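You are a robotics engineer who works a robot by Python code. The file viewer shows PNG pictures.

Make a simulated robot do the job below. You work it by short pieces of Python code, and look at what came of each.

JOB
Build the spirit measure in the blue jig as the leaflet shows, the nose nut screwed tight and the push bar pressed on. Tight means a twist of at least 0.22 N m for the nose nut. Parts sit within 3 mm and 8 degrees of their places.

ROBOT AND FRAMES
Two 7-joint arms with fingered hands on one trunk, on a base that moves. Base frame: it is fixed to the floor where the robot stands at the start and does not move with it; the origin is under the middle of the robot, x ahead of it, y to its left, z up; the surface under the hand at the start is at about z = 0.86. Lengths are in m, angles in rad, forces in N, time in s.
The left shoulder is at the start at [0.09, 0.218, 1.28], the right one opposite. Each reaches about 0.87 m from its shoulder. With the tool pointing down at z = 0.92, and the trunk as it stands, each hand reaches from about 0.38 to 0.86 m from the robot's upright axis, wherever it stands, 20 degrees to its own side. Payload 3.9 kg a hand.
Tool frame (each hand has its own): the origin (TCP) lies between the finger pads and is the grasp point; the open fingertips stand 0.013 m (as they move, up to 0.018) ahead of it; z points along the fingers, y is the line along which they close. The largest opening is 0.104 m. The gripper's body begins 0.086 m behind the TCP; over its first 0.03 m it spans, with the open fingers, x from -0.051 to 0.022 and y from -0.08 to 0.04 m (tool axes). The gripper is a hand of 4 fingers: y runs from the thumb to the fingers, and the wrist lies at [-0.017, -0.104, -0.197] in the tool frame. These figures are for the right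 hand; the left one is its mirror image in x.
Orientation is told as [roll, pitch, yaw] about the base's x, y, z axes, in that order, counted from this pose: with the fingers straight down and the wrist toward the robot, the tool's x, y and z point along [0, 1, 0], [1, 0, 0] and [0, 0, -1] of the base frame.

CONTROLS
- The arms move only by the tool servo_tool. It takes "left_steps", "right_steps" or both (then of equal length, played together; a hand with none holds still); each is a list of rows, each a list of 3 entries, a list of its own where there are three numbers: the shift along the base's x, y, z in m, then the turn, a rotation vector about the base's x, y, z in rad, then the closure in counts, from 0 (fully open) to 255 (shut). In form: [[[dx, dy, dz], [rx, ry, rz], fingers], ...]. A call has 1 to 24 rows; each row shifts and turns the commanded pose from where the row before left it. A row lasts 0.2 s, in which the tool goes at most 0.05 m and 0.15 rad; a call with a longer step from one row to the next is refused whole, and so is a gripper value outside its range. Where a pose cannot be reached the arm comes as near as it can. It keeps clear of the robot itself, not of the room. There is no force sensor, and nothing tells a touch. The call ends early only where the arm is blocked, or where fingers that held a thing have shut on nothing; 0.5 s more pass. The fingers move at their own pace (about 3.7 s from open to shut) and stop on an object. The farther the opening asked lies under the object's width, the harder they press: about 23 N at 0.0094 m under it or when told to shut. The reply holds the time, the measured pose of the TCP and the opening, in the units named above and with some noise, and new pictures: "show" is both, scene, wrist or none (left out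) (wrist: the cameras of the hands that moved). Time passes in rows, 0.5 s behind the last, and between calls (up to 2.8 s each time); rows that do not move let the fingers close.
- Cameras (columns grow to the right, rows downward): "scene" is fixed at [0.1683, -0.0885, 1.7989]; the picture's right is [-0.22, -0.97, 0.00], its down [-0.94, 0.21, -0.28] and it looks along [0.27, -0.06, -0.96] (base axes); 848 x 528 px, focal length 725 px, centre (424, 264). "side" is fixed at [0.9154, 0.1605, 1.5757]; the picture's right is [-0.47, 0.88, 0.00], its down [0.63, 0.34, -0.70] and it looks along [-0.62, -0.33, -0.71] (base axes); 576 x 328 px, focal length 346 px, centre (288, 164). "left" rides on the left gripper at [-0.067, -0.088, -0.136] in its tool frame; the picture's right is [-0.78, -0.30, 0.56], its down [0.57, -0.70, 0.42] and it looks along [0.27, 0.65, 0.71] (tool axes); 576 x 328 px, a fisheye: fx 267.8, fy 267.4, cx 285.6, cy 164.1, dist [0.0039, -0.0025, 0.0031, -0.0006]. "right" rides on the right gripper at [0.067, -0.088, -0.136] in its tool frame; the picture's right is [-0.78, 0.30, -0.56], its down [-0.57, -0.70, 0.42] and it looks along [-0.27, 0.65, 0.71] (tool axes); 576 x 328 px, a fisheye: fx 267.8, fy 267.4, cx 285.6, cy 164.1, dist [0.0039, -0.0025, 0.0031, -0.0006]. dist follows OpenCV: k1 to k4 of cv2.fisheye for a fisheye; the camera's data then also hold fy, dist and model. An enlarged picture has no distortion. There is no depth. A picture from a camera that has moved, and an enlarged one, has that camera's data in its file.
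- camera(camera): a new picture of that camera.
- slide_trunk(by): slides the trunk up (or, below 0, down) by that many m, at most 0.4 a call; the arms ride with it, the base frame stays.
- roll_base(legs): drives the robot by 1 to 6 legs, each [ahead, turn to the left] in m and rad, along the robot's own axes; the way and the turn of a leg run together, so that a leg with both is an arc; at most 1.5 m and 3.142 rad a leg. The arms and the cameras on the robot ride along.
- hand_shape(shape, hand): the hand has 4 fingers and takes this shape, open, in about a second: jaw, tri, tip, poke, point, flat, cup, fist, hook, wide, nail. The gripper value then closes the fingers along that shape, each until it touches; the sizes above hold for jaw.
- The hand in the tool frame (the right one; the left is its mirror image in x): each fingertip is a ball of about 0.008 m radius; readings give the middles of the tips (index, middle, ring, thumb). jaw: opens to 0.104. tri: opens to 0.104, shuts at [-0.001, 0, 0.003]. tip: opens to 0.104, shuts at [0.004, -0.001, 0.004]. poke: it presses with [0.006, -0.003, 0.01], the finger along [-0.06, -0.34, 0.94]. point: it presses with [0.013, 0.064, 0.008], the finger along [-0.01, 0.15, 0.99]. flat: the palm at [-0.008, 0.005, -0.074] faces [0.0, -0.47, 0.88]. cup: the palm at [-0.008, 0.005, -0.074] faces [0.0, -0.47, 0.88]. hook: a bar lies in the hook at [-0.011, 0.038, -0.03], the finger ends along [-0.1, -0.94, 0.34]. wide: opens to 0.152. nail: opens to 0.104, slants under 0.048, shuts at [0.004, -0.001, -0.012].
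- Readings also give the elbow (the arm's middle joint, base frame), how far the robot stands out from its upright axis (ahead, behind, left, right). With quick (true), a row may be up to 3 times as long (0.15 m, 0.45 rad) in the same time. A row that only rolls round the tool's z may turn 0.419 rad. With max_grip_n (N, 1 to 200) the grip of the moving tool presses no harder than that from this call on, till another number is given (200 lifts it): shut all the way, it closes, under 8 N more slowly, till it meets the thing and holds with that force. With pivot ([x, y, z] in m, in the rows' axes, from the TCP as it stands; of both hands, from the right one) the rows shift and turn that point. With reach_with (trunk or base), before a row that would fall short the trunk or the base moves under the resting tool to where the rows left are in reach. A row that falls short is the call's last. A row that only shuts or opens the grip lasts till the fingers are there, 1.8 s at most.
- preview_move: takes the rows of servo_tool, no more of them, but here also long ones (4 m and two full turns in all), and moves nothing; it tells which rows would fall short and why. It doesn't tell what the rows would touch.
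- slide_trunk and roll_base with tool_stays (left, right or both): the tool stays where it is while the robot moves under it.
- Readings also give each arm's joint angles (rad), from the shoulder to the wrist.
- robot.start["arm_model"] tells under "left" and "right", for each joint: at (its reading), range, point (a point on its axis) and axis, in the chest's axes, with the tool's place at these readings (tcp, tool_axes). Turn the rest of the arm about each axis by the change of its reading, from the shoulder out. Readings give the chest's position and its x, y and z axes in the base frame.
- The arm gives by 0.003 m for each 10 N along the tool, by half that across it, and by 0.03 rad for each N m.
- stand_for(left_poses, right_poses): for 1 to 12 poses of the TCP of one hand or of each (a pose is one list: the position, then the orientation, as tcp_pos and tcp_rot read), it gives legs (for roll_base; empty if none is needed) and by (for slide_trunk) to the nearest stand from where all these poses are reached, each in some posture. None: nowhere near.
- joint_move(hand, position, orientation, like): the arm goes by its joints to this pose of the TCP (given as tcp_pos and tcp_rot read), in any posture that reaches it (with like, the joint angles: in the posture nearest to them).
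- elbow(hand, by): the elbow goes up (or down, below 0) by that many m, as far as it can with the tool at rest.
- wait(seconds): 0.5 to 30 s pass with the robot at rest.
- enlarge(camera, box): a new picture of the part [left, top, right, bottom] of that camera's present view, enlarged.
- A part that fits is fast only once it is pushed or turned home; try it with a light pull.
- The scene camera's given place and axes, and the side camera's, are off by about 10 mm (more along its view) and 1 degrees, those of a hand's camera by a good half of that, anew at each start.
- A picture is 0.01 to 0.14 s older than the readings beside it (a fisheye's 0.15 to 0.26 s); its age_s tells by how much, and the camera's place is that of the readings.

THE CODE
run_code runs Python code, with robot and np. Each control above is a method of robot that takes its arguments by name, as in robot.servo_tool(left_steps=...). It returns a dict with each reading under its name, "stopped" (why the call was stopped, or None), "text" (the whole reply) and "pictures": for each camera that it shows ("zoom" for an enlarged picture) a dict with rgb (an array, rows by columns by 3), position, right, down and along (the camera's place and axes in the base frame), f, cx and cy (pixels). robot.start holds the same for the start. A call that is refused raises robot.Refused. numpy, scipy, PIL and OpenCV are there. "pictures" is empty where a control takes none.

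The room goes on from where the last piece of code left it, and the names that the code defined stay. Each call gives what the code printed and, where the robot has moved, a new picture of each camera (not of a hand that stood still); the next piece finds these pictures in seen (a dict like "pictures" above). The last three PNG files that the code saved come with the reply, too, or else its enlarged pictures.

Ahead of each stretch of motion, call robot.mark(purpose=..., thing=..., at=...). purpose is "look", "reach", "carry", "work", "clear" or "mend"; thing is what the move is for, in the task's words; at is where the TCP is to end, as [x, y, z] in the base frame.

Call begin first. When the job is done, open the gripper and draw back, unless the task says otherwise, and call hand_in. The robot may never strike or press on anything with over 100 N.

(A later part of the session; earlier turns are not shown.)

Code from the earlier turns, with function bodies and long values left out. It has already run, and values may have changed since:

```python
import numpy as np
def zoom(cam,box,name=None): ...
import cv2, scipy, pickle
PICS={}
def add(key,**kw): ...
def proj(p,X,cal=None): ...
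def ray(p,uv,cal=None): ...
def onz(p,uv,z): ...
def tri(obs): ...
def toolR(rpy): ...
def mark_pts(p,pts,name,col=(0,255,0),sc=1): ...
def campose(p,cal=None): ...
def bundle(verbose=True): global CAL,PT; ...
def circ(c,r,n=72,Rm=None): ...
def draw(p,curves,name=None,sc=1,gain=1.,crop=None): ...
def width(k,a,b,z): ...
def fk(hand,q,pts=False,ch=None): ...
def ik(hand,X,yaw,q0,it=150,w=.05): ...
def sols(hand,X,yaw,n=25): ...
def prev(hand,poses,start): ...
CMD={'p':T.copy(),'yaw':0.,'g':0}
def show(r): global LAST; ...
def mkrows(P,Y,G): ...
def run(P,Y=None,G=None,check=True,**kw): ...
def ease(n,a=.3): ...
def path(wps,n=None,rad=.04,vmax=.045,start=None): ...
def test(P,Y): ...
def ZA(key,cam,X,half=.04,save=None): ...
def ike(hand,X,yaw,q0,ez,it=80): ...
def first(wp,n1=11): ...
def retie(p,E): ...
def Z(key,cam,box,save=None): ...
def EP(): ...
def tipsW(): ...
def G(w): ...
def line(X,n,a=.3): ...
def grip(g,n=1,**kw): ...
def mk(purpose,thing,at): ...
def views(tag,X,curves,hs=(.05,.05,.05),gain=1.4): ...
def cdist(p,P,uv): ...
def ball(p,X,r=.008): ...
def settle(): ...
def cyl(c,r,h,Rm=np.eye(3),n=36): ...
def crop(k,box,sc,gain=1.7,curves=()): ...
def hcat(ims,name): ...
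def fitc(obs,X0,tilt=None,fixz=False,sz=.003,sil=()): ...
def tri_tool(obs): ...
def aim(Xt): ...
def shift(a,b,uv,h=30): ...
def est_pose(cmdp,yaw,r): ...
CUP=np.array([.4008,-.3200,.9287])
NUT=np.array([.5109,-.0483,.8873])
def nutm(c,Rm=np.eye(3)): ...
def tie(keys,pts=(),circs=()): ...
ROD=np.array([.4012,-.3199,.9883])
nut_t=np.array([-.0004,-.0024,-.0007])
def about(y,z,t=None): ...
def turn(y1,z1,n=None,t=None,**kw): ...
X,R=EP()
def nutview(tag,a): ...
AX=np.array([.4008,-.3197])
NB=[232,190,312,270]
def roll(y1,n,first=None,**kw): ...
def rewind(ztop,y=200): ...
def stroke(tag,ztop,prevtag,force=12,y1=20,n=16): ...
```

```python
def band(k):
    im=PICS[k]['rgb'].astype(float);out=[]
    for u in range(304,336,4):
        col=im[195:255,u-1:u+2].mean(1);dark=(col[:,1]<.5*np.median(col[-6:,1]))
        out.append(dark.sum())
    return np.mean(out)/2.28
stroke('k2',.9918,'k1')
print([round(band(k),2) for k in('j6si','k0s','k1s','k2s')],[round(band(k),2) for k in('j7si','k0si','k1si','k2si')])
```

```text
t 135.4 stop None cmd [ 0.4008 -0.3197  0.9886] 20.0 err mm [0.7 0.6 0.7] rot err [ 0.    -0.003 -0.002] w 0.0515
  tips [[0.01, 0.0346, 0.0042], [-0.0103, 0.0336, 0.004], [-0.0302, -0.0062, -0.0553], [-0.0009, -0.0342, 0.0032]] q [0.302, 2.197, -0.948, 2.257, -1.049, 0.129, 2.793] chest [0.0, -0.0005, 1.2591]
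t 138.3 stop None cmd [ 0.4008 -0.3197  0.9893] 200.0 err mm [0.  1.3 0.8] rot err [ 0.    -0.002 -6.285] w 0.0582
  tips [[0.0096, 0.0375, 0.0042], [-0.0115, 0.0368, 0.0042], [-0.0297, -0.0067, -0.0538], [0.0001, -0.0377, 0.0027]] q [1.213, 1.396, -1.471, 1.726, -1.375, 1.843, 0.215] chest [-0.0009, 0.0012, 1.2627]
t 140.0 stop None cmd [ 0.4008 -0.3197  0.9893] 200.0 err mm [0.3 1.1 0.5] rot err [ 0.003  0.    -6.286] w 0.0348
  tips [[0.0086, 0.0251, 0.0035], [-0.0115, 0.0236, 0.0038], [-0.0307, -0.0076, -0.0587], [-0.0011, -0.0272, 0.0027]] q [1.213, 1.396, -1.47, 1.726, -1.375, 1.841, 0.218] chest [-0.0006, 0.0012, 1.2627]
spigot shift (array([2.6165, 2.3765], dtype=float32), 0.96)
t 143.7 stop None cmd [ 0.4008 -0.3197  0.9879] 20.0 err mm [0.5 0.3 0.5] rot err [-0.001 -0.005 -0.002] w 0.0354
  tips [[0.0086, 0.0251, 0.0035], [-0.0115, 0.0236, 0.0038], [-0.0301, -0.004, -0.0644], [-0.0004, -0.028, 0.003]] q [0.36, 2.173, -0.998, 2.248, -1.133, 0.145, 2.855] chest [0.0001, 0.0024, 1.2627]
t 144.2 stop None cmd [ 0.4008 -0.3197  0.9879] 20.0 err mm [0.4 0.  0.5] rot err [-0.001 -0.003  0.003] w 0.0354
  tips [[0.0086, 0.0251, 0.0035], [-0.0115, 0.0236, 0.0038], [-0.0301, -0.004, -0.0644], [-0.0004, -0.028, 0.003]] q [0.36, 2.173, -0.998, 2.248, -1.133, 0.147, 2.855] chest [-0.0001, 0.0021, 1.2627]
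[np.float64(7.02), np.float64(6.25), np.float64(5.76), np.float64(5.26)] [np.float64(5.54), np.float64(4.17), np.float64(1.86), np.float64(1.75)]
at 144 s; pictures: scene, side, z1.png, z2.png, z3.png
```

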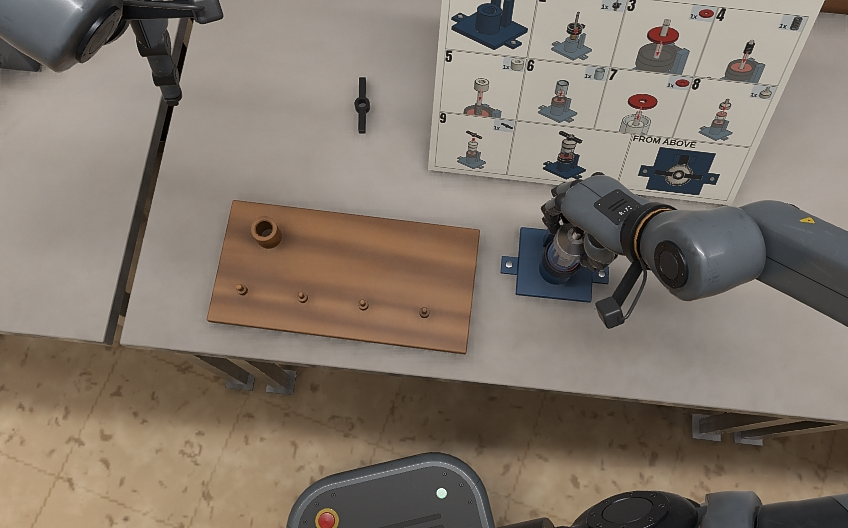

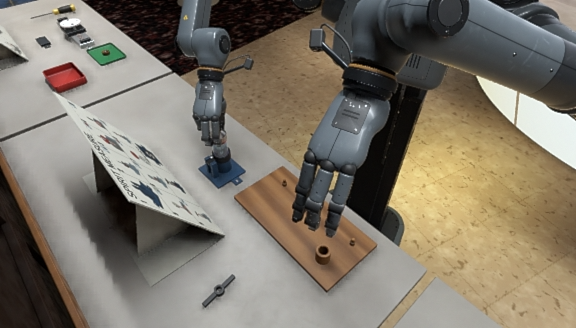

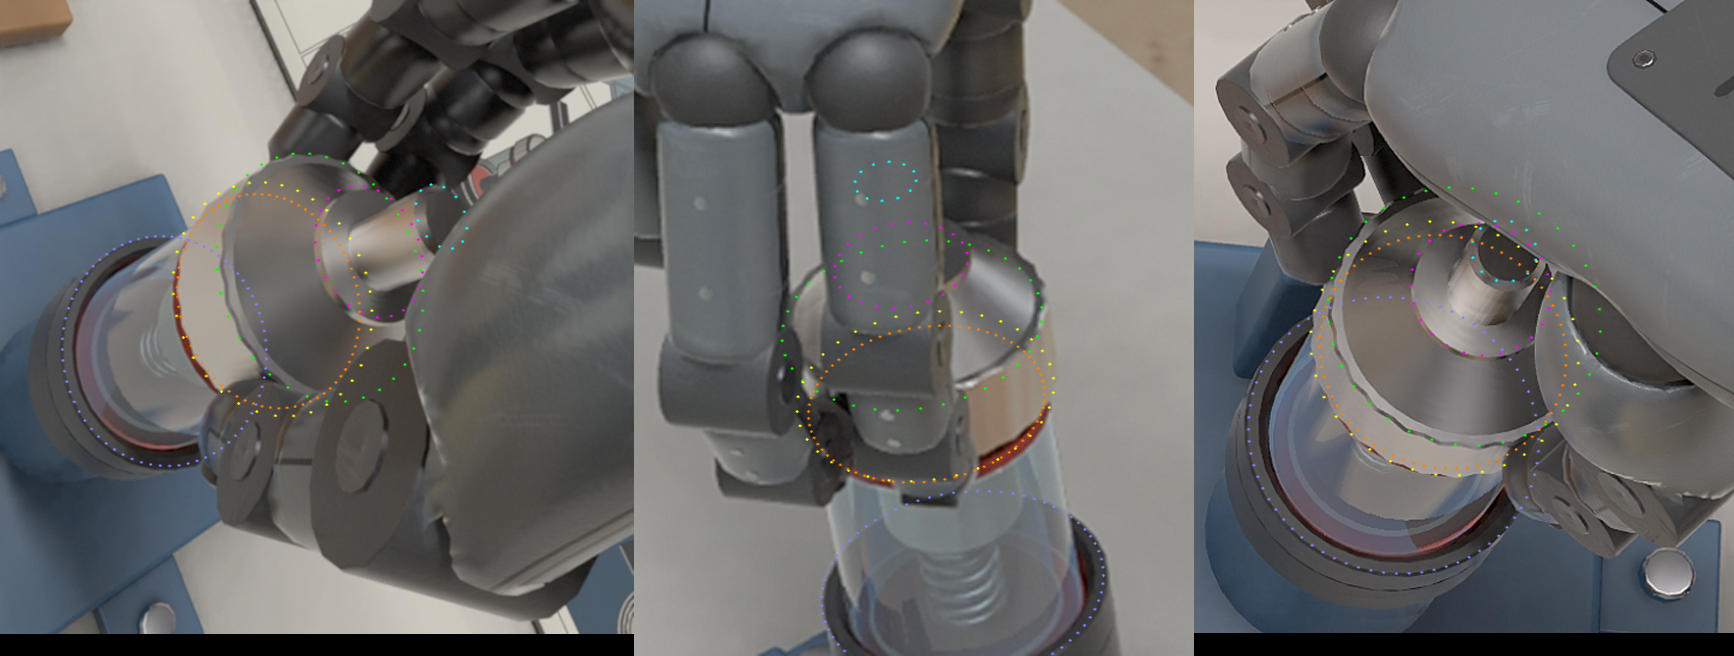

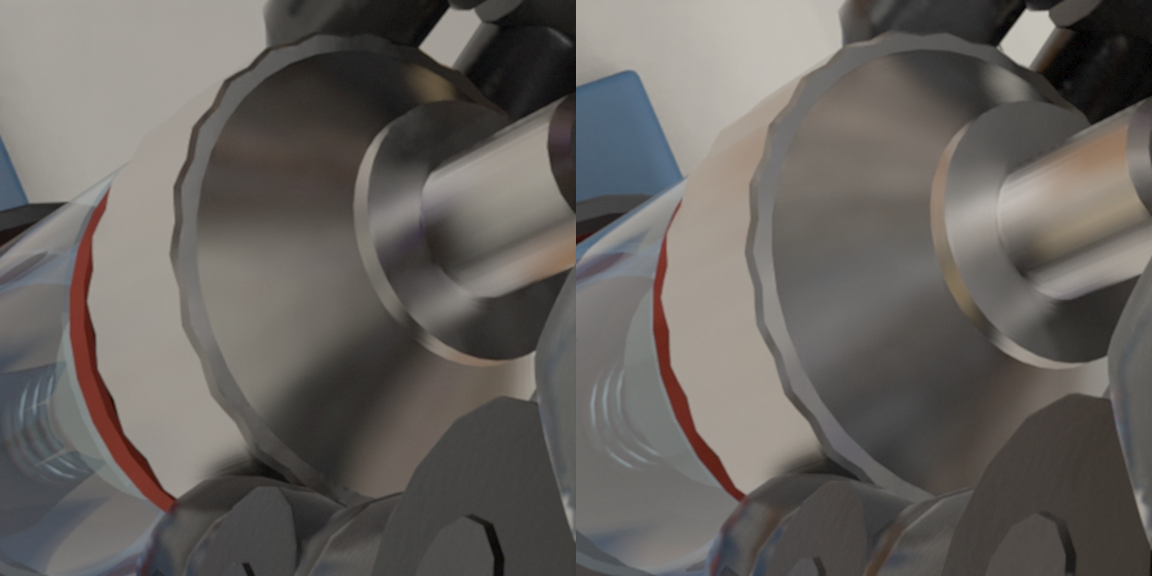

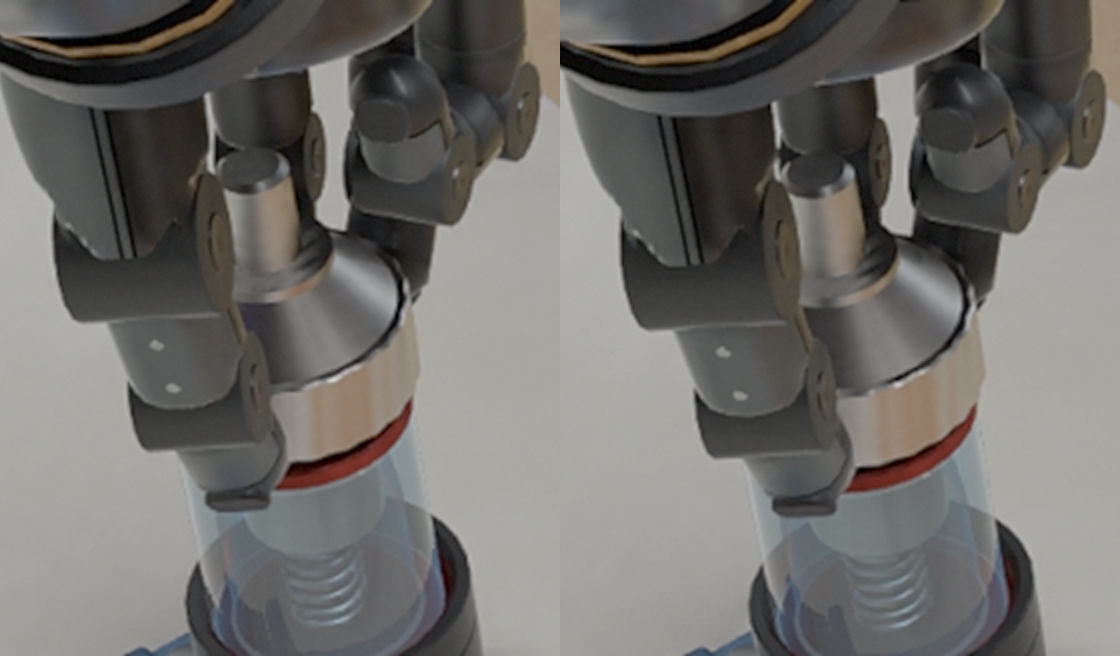

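```python
p=PICS['j0'];g=cv2.cvtColor(p['rgb'],cv2.COLOR_RGB2HSV)[:,:,1].astype(np.float32)
from scipy.ndimage import map_coordinates as mc
uv=proj(p,circ(NUT,.0215,720));v=mc(g,[uv[:,1]-.5,uv[:,0]-.5],order=1);F=np.abs(np.fft.rfft(v));print('teeth',10+np.argmax(F[10:60]))
stroke('k3',.9918,'k2',y1=27.5,n=15)
print([round(band(k),2) for k in('j6si','k0s','k1s','k2s','k3s')])
```

```text
teeth 24
t 145.6 stop None cmd [ 0.4008 -0.3197  0.9879] 20.0 err mm [ 1.2 -1.3 -0.2] rot err [ 0.    -0.004  0.002] w 0.0513
  tips [[0.0098, 0.0341, 0.0042], [-0.0113, 0.0338, 0.0039], [-0.0296, -0.0076, -0.0551], [-0.001, -0.0349, 0.0031]] q [0.361, 2.171, -1.0, 2.246, -1.131, 0.148, 2.852] chest [0.0003, -0.0003, 1.2637]
t 148.5 stop None cmd [ 0.4008 -0.3197  0.9893] 200.0 err mm [0.2 1.1 1.8] rot err [-0.001  0.    -6.28 ] w 0.0581
  tips [[0.0094, 0.0376, 0.0047], [-0.0113, 0.0374, 0.0043], [-0.0301, -0.007, -0.0547], [-0.0004, -0.0374, 0.0028]] q [1.222, 1.4, -1.475, 1.73, -1.37, 1.845, 0.211] chest [-0.0001, -0.0006, 1.2611]
t 150.2 stop None cmd [ 0.4008 -0.3197  0.9893] 200.0 err mm [ 1.4 -0.4  0.6] rot err [ 0.001  0.    -6.282] w 0.035
  tips [[0.0091, 0.0251, 0.0046], [-0.0108, 0.0235, 0.004], [-0.0297, -0.0069, -0.0591], [0.0005, -0.0279, 0.0023]] q [1.22, 1.4, -1.473, 1.728, -1.37, 1.843, 0.213] chest [0.0001, -0.0006, 1.2611]
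spigot shift (array([-0.6986,  2.3266], dtype=float32), 0.91)
t 153.7 stop None cmd [ 0.4008 -0.3197  0.9879] 27.5 err mm [1.  1.1 0.8] rot err [ 0.    -0.004 -0.004] w 0.0338
  tips [[0.0091, 0.0251, 0.0046], [-0.0108, 0.0235, 0.004], [-0.0306, -0.0038, -0.0649], [0.0001, -0.027, 0.003]] q [0.637, 2.133, -1.297, 2.241, -0.913, 0.209, 2.454] chest [0.0001, 0.0007, 1.263]
t 154.2 stop None cmd [ 0.4008 -0.3197  0.9879] 27.5 err mm [0.9 1.2 0.8] rot err [ 0.    -0.002 -0.002] w 0.0338
  tips [[0.0091, 0.0251, 0.0046], [-0.0108, 0.0235, 0.004], [-0.0306, -0.0038, -0.0649], [0.0001, -0.027, 0.003]] q [0.637, 2.133, -1.297, 2.241, -0.911, 0.211, 2.452] chest [0.0001, 0.0008, 1.263]
[np.float64(7.02), np.float64(6.25), np.float64(5.76), np.float64(5.26), np.float64(4.22)]
at 154 s; pictures: scene, right, side, z1.png, z2.png, z3.png
```

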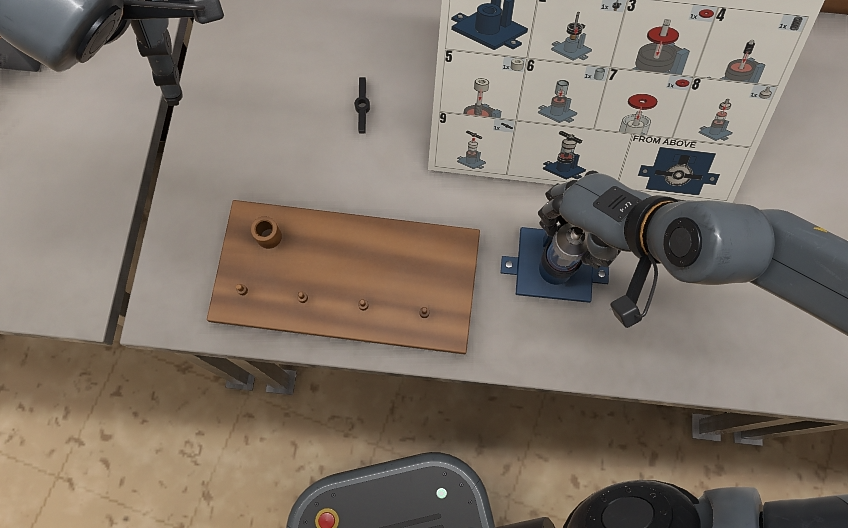

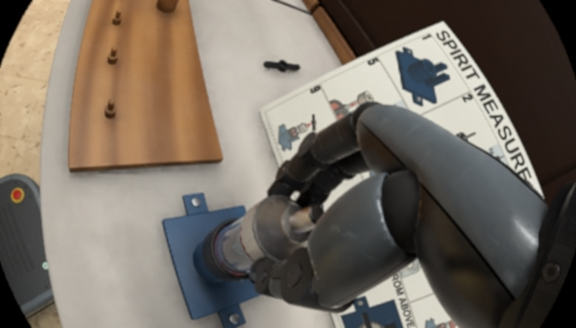

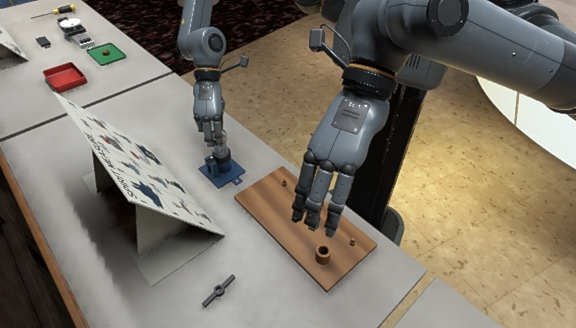

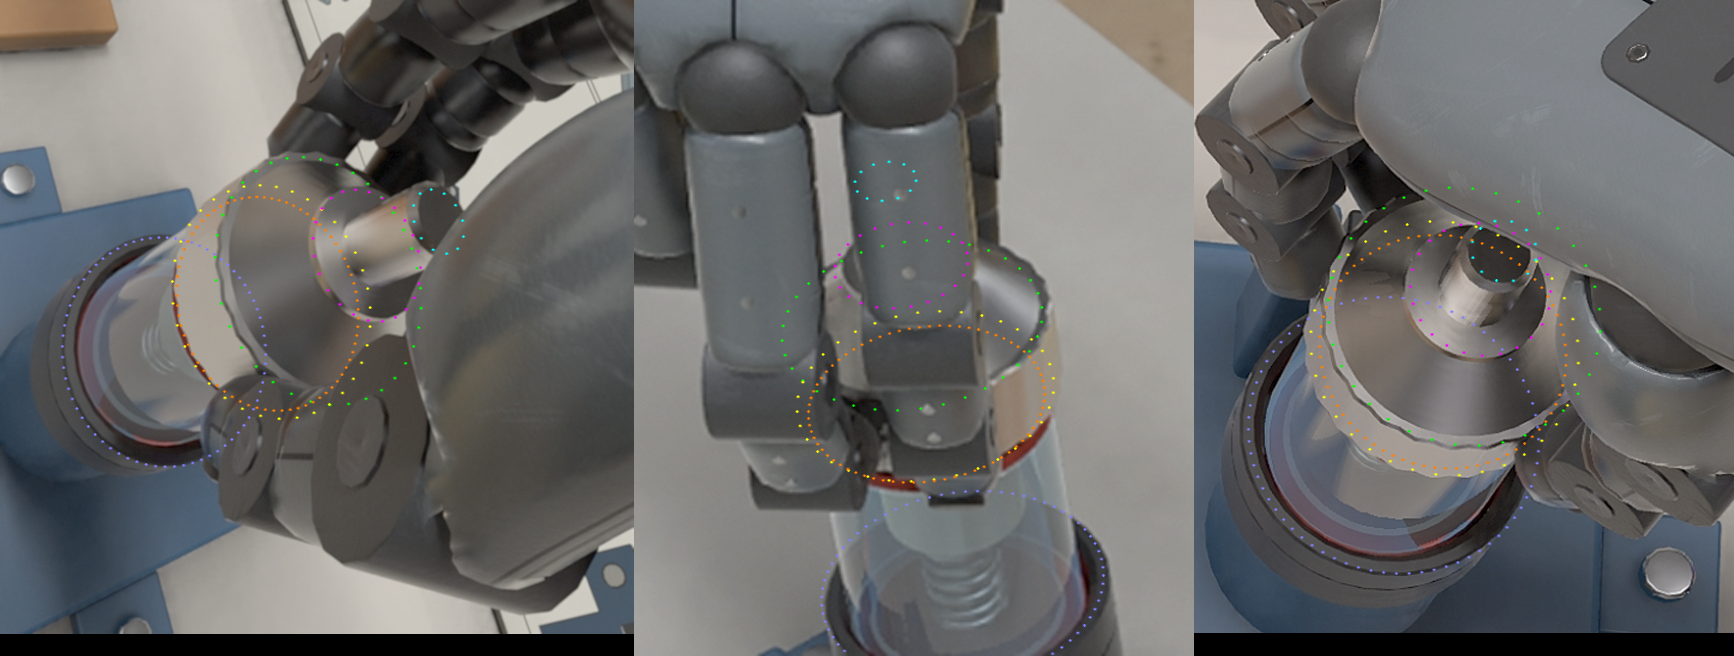

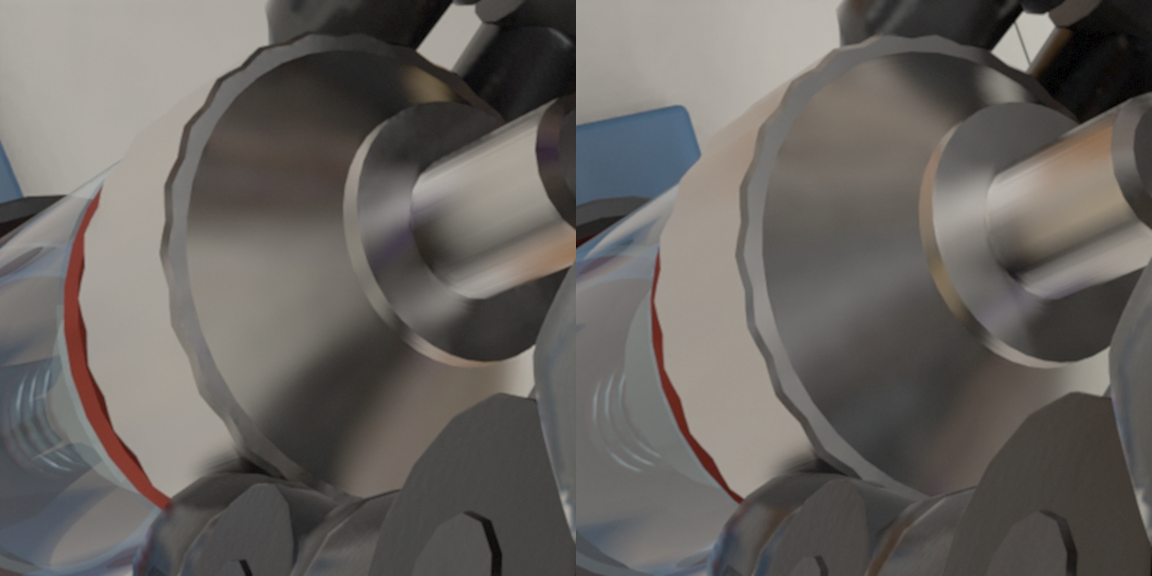

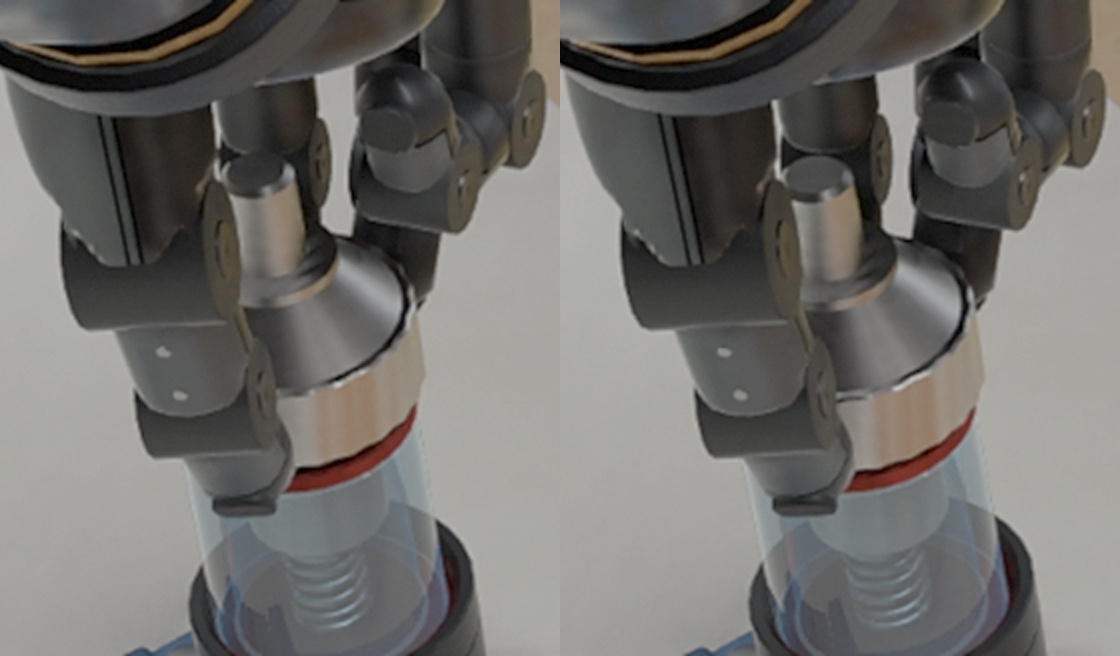

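```python
stroke('k4',.9907,'k3',y1=27.5,n=15)
print([round(band(k),2) for k in('j6si','k0s','k1s','k2s','k3s','k4s')])
```

```text
t 155.7 stop None cmd [ 0.4008 -0.3197  0.9879] 27.5 err mm [ 0.7  0.8 -0.8] rot err [ 0.003  0.    -0.001] w 0.0517
  tips [[0.0102, 0.0339, 0.0043], [-0.0115, 0.0348, 0.004], [-0.0301, -0.0073, -0.0537], [0.0, -0.035, 0.0027]] q [0.635, 2.131, -1.297, 2.239, -0.913, 0.211, 2.452] chest [0.0001, 0.0006, 1.263]
t 158.7 stop None cmd [ 0.4008 -0.3197  0.9882] 200.0 err mm [1.6 0.3 1.6] rot err [-0.004  0.    -6.285] w 0.058
  tips [[0.0097, 0.038, 0.0041], [-0.0108, 0.0366, 0.0032], [-0.0301, -0.0073, -0.0537], [0.0002, -0.0389, 0.0034]] q [1.206, 1.396, -1.466, 1.723, -1.375, 1.84, 0.211] chest [-0.0, -0.0, 1.2642]
t 160.4 stop None cmd [ 0.4008 -0.3197  0.9882] 200.0 err mm [1.8 0.5 1.3] rot err [-0.004  0.    -6.285] w 0.0373
  tips [[0.0092, 0.0253, 0.0047], [-0.0101, 0.0249, 0.0038], [-0.0298, -0.0076, -0.0586], [-0.0003, -0.028, 0.0026]] q [1.206, 1.395, -1.466, 1.721, -1.375, 1.84, 0.209] chest [-0.0, 0.0002, 1.2641]
spigot shift (array([2.1458, 1.6923], dtype=float32), 0.96)
t 163.9 stop None cmd [ 0.4008 -0.3197  0.9868] 27.5 err mm [0.2 2.  1.7] rot err [ 0.002 -0.003 -0.001] w 0.0352
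  tips [[0.0092, 0.0253, 0.0047], [-0.0112, 0.0239, 0.0036], [-0.0307, -0.0046, -0.0642], [-0.0003, -0.028, 0.0026]] q [0.675, 2.124, -1.337, 2.238, -0.929, 0.213, 2.459] chest [-0.0003, 0.0003, 1.2639]
t 164.4 stop None cmd [ 0.4008 -0.3197  0.9868] 27.5 err mm [0.2 1.9 1.7] rot err [ 0.002 -0.003 -0.001] w 0.0352
  tips [[0.0092, 0.0253, 0.0047], [-0.0112, 0.0239, 0.0036], [-0.0307, -0.0046, -0.0642], [-0.0003, -0.028, 0.0026]] q [0.677, 2.124, -1.339, 2.236, -0.927, 0.215, 2.456] chest [-0.0005, 0.0004, 1.2639]
[np.float64(7.02), np.float64(6.25), np.float64(5.76), np.float64(5.26), np.float64(4.22), np.float64(3.67)]
at 164 s; pictures: scene, side, z1.png, z2.png, z3.png
```

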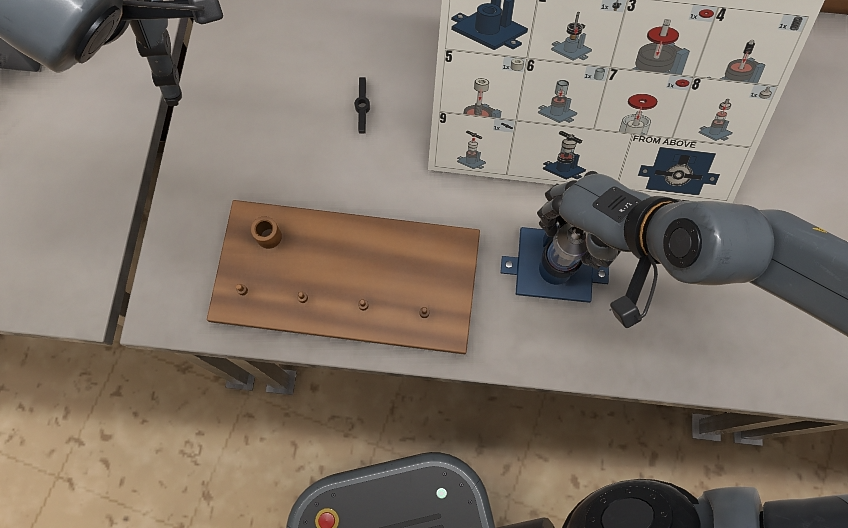

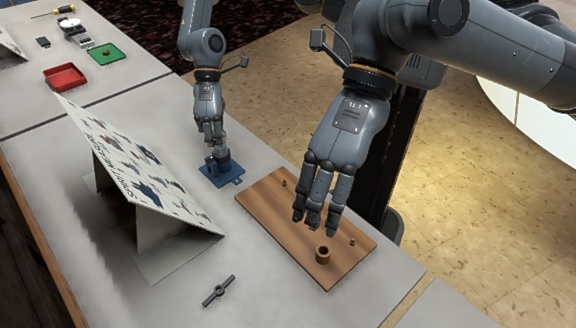

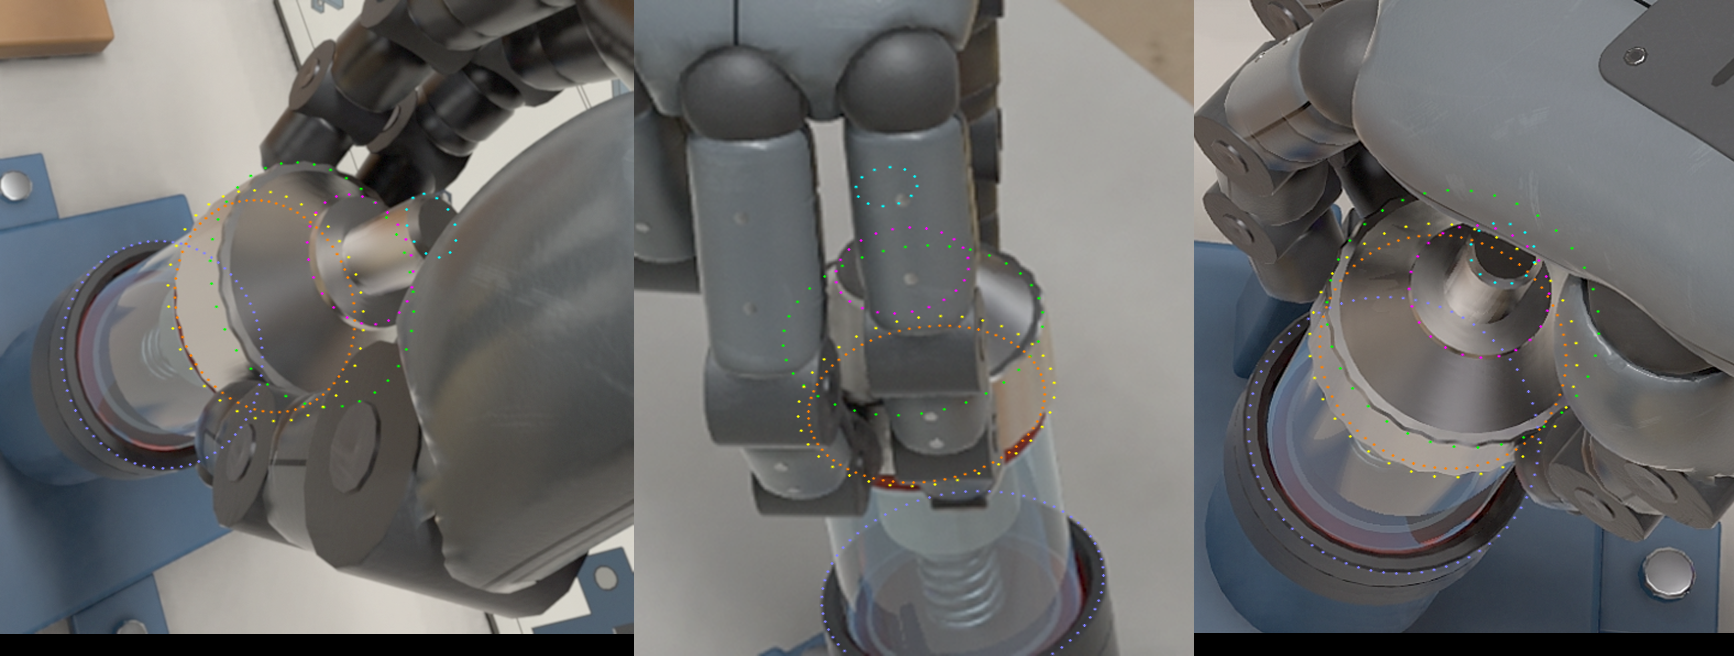

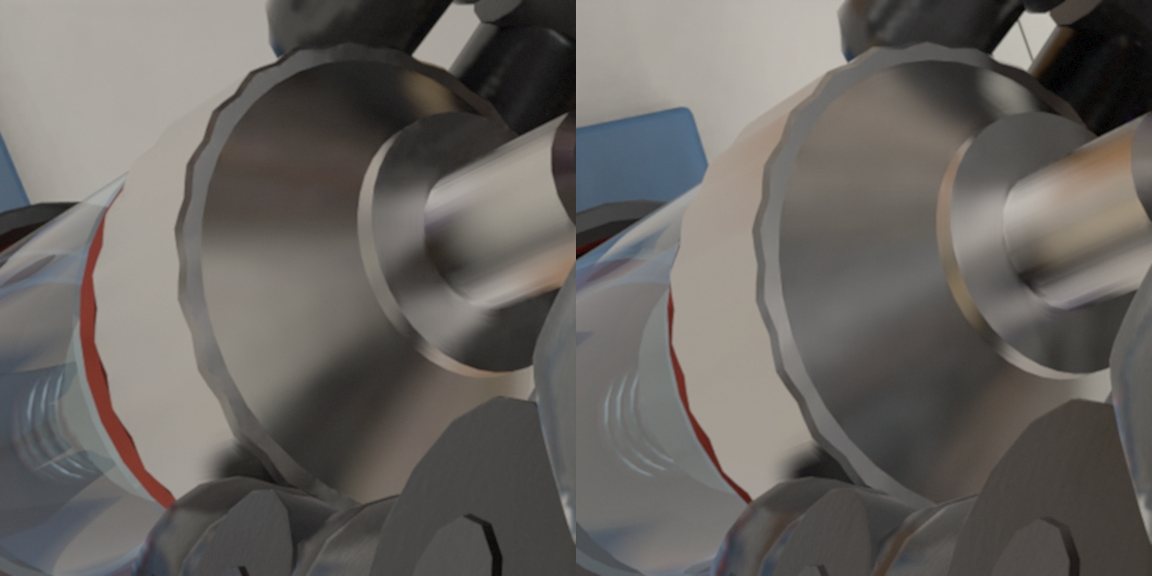

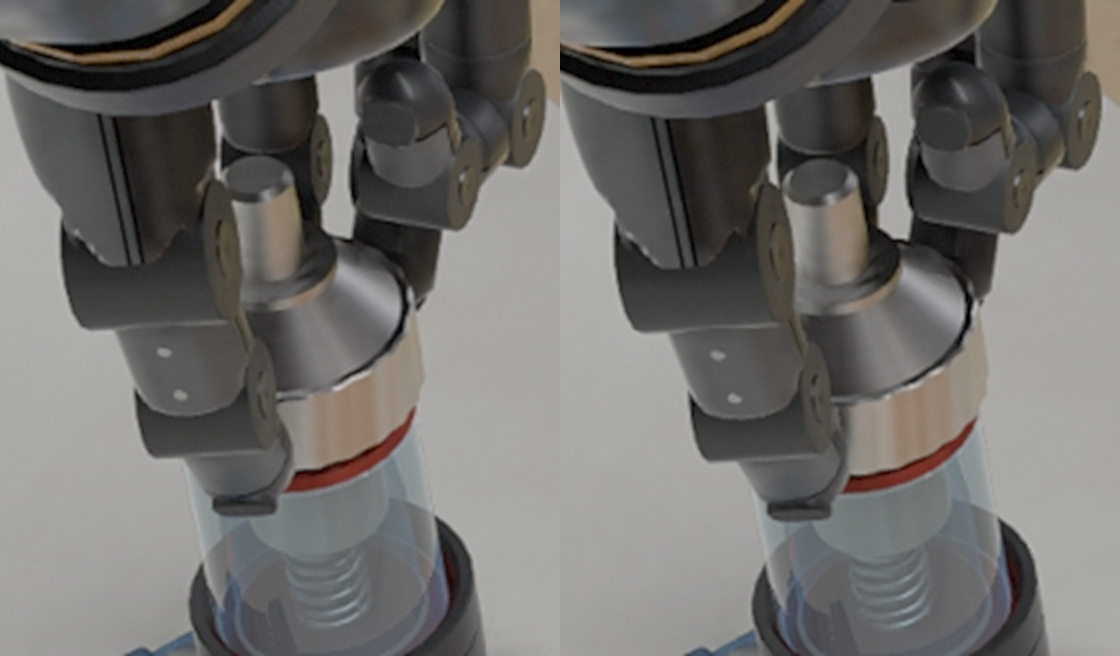

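```python
def regrip(tag,ztop,force,y=200):
    mk('work','nose nut',[AX[0],AX[1],ztop-.0035])
    rewind(ztop,y);grip(255,max_grip_n=force)
    Z(tag+'a','right',NB);ZA(tag+'s','side',[ROD[0],ROD[1],.99],.055);print('band',band(tag+'s'))
def seg(tag,prevs,y1,n,dz=-.0005):
    roll(y1,n,first=np.array([0,0,dz]));settle()
    Z(tag,'right',NB);ZA(tag+'s','side',[ROD[0],ROD[1],.99],.055)
    hcat([draw(k,[],gain=1.5,sc=1.5,crop=(40,0,400,576)) for k in prevs+[tag]],'z1.png')
    draw(tag+'s',[],'z2.png',sc=2,gain=1.5)
regrip('k5',.990,12)
seg('k5b',['k5a'],117.5,8,-.001)
```

```text
t 165.7 stop None cmd [ 0.4008 -0.3197  0.9868] 27.5 err mm [ 0.8  0.3 -0.6] rot err [ 0.    -0.001  0.   ] w 0.0512
  tips [[0.0098, 0.0337, 0.0033], [-0.0108, 0.0343, 0.0043], [-0.0304, -0.0065, -0.0561], [0.0001, -0.0339, 0.0033]] q [0.677, 2.121, -1.34, 2.234, -0.925, 0.216, 2.452] chest [0.0007, 0.0005, 1.2636]
t 168.5 stop None cmd [ 0.4008 -0.3197  0.9875] 200.0 err mm [-1.   0.7 -0.4] rot err [-0.005 -0.003 -6.284] w 0.0579
  tips [[0.01, 0.0384, 0.0041], [-0.0117, 0.0364, 0.0044], [-0.0298, -0.0077, -0.0537], [-0.0001, -0.0378, 0.0024]] q [1.206, 1.396, -1.466, 1.723, -1.374, 1.84, 0.208] chest [0.0007, 0.0006, 1.2633]
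t 170.4 stop None cmd [ 0.4008 -0.3197  0.9875] 200.0 err mm [-0.9  0.6 -0.5] rot err [-0.003  0.    -6.29 ] w 0.0346
  tips [[0.0095, 0.0249, 0.0041], [-0.0113, 0.0238, 0.0042], [-0.0296, -0.007, -0.0607], [-0.0005, -0.029, 0.003]] q [1.206, 1.396, -1.466, 1.723, -1.374, 1.84, 0.213] chest [0.0006, 0.0005, 1.2633]
band 3.0701754385964914
t 172.4 stop None cmd [ 0.4008 -0.3197  0.9865] 117.5 err mm [-0.8  1.1  0.1] rot err [ 0.007 -0.002  0.   ] w 0.0347
  tips [[0.0095, 0.0249, 0.0041], [-0.0113, 0.0238, 0.0042], [-0.03, -0.0042, -0.0642], [-0.0005, -0.029, 0.003]] q [0.997, 1.674, -1.445, 1.724, -0.789, 1.312, 1.08] chest [-0.0003, 0.0011, 1.2648]
t 172.9 stop None cmd [ 0.4008 -0.3197  0.9865] 117.5 err mm [-0.6  1.1  0.1] rot err [ 0.     0.    -0.002] w 0.0347
  tips [[0.0095, 0.0249, 0.0041], [-0.0113, 0.0238, 0.0042], [-0.03, -0.0042, -0.0642], [-0.0005, -0.029, 0.003]] q [0.995, 1.681, -1.443, 1.731, -0.787, 1.304, 1.079] chest [0.0, 0.001, 1.2647]
at 173 s; pictures: scene, right, side, z1.png, z2.png
```

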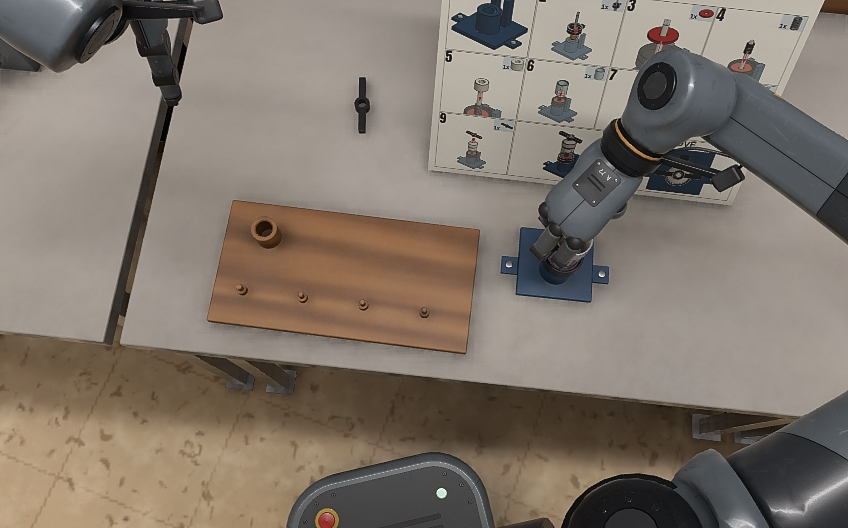

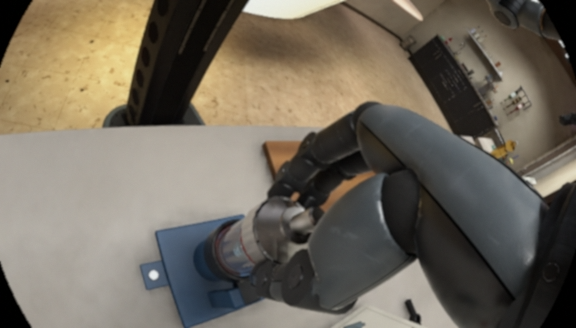

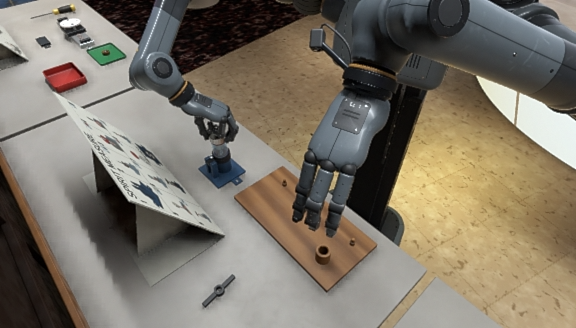

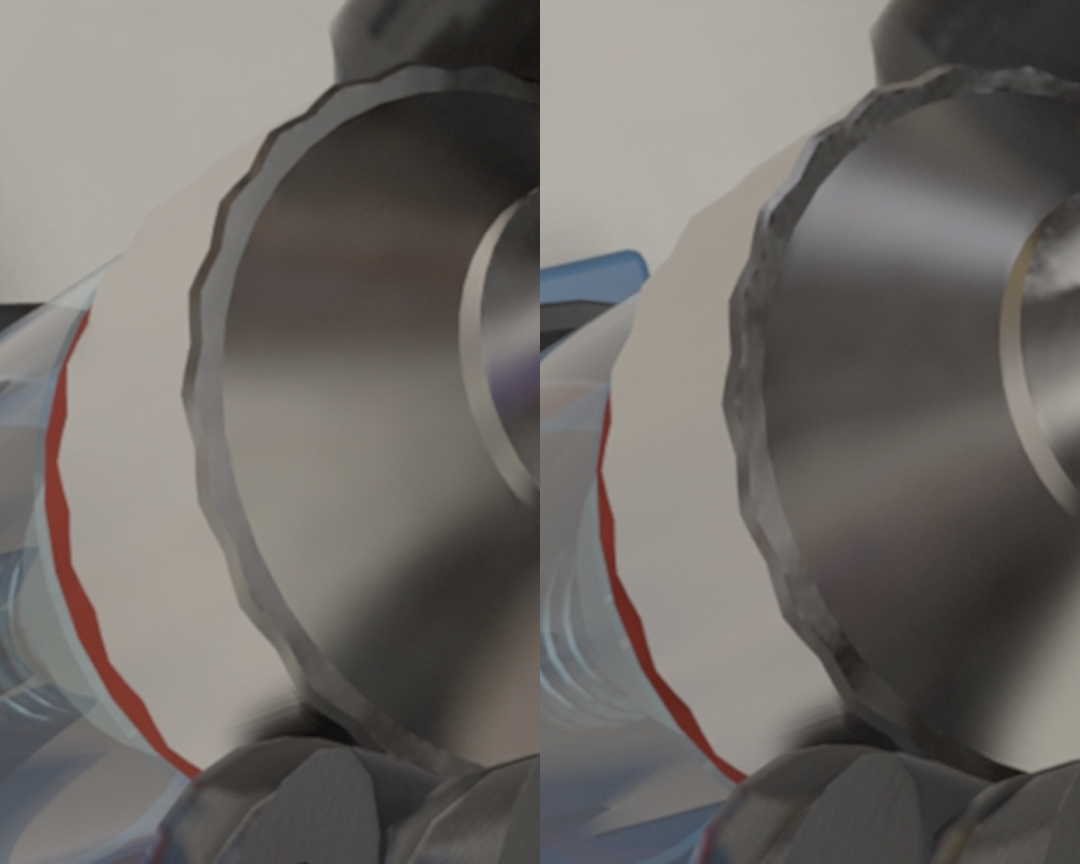

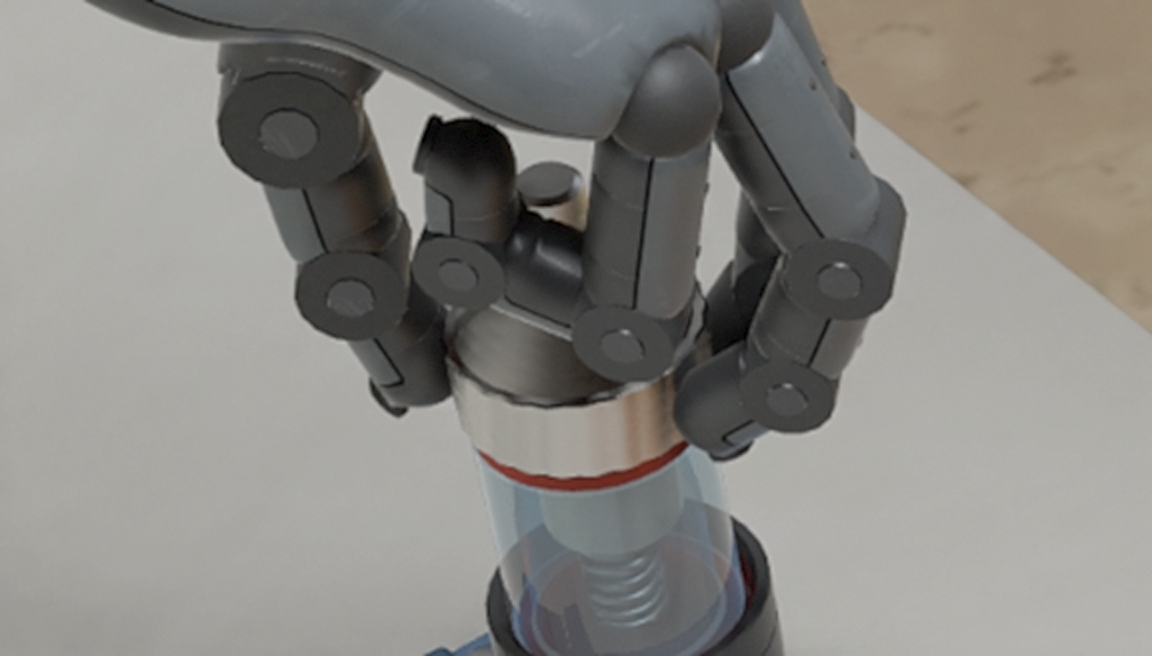

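```python
seg('k5c',['k5a','k5b'],35,8)
```

```text
t 174.9 stop None cmd [ 0.4008 -0.3197  0.986 ] 35.0 err mm [-0.4  1.5  1.7] rot err [ 0.001  0.    -0.002] w 0.035
  tips [[0.0095, 0.0249, 0.0041], [-0.0113, 0.0238, 0.0042], [-0.0296, -0.0048, -0.0655], [-0.0002, -0.029, 0.0024]] q [0.716, 2.11, -1.398, 2.222, -0.712, 0.272, 2.119] chest [0.0013, 0.0004, 1.2631]
t 175.4 stop None cmd [ 0.4008 -0.3197  0.986 ] 35.0 err mm [-0.5  1.6  1.8] rot err [0.003 0.    0.001] w 0.035
  tips [[0.0095, 0.0249, 0.0041], [-0.0113, 0.0238, 0.0042], [-0.0296, -0.0048, -0.0655], [-0.0002, -0.029, 0.0024]] q [0.717, 2.108, -1.4, 2.22, -0.71, 0.272, 2.115] chest [0.0012, 0.0004, 1.2631]
at 175 s; pictures: scene, right, side, z1.png, z2.png
```

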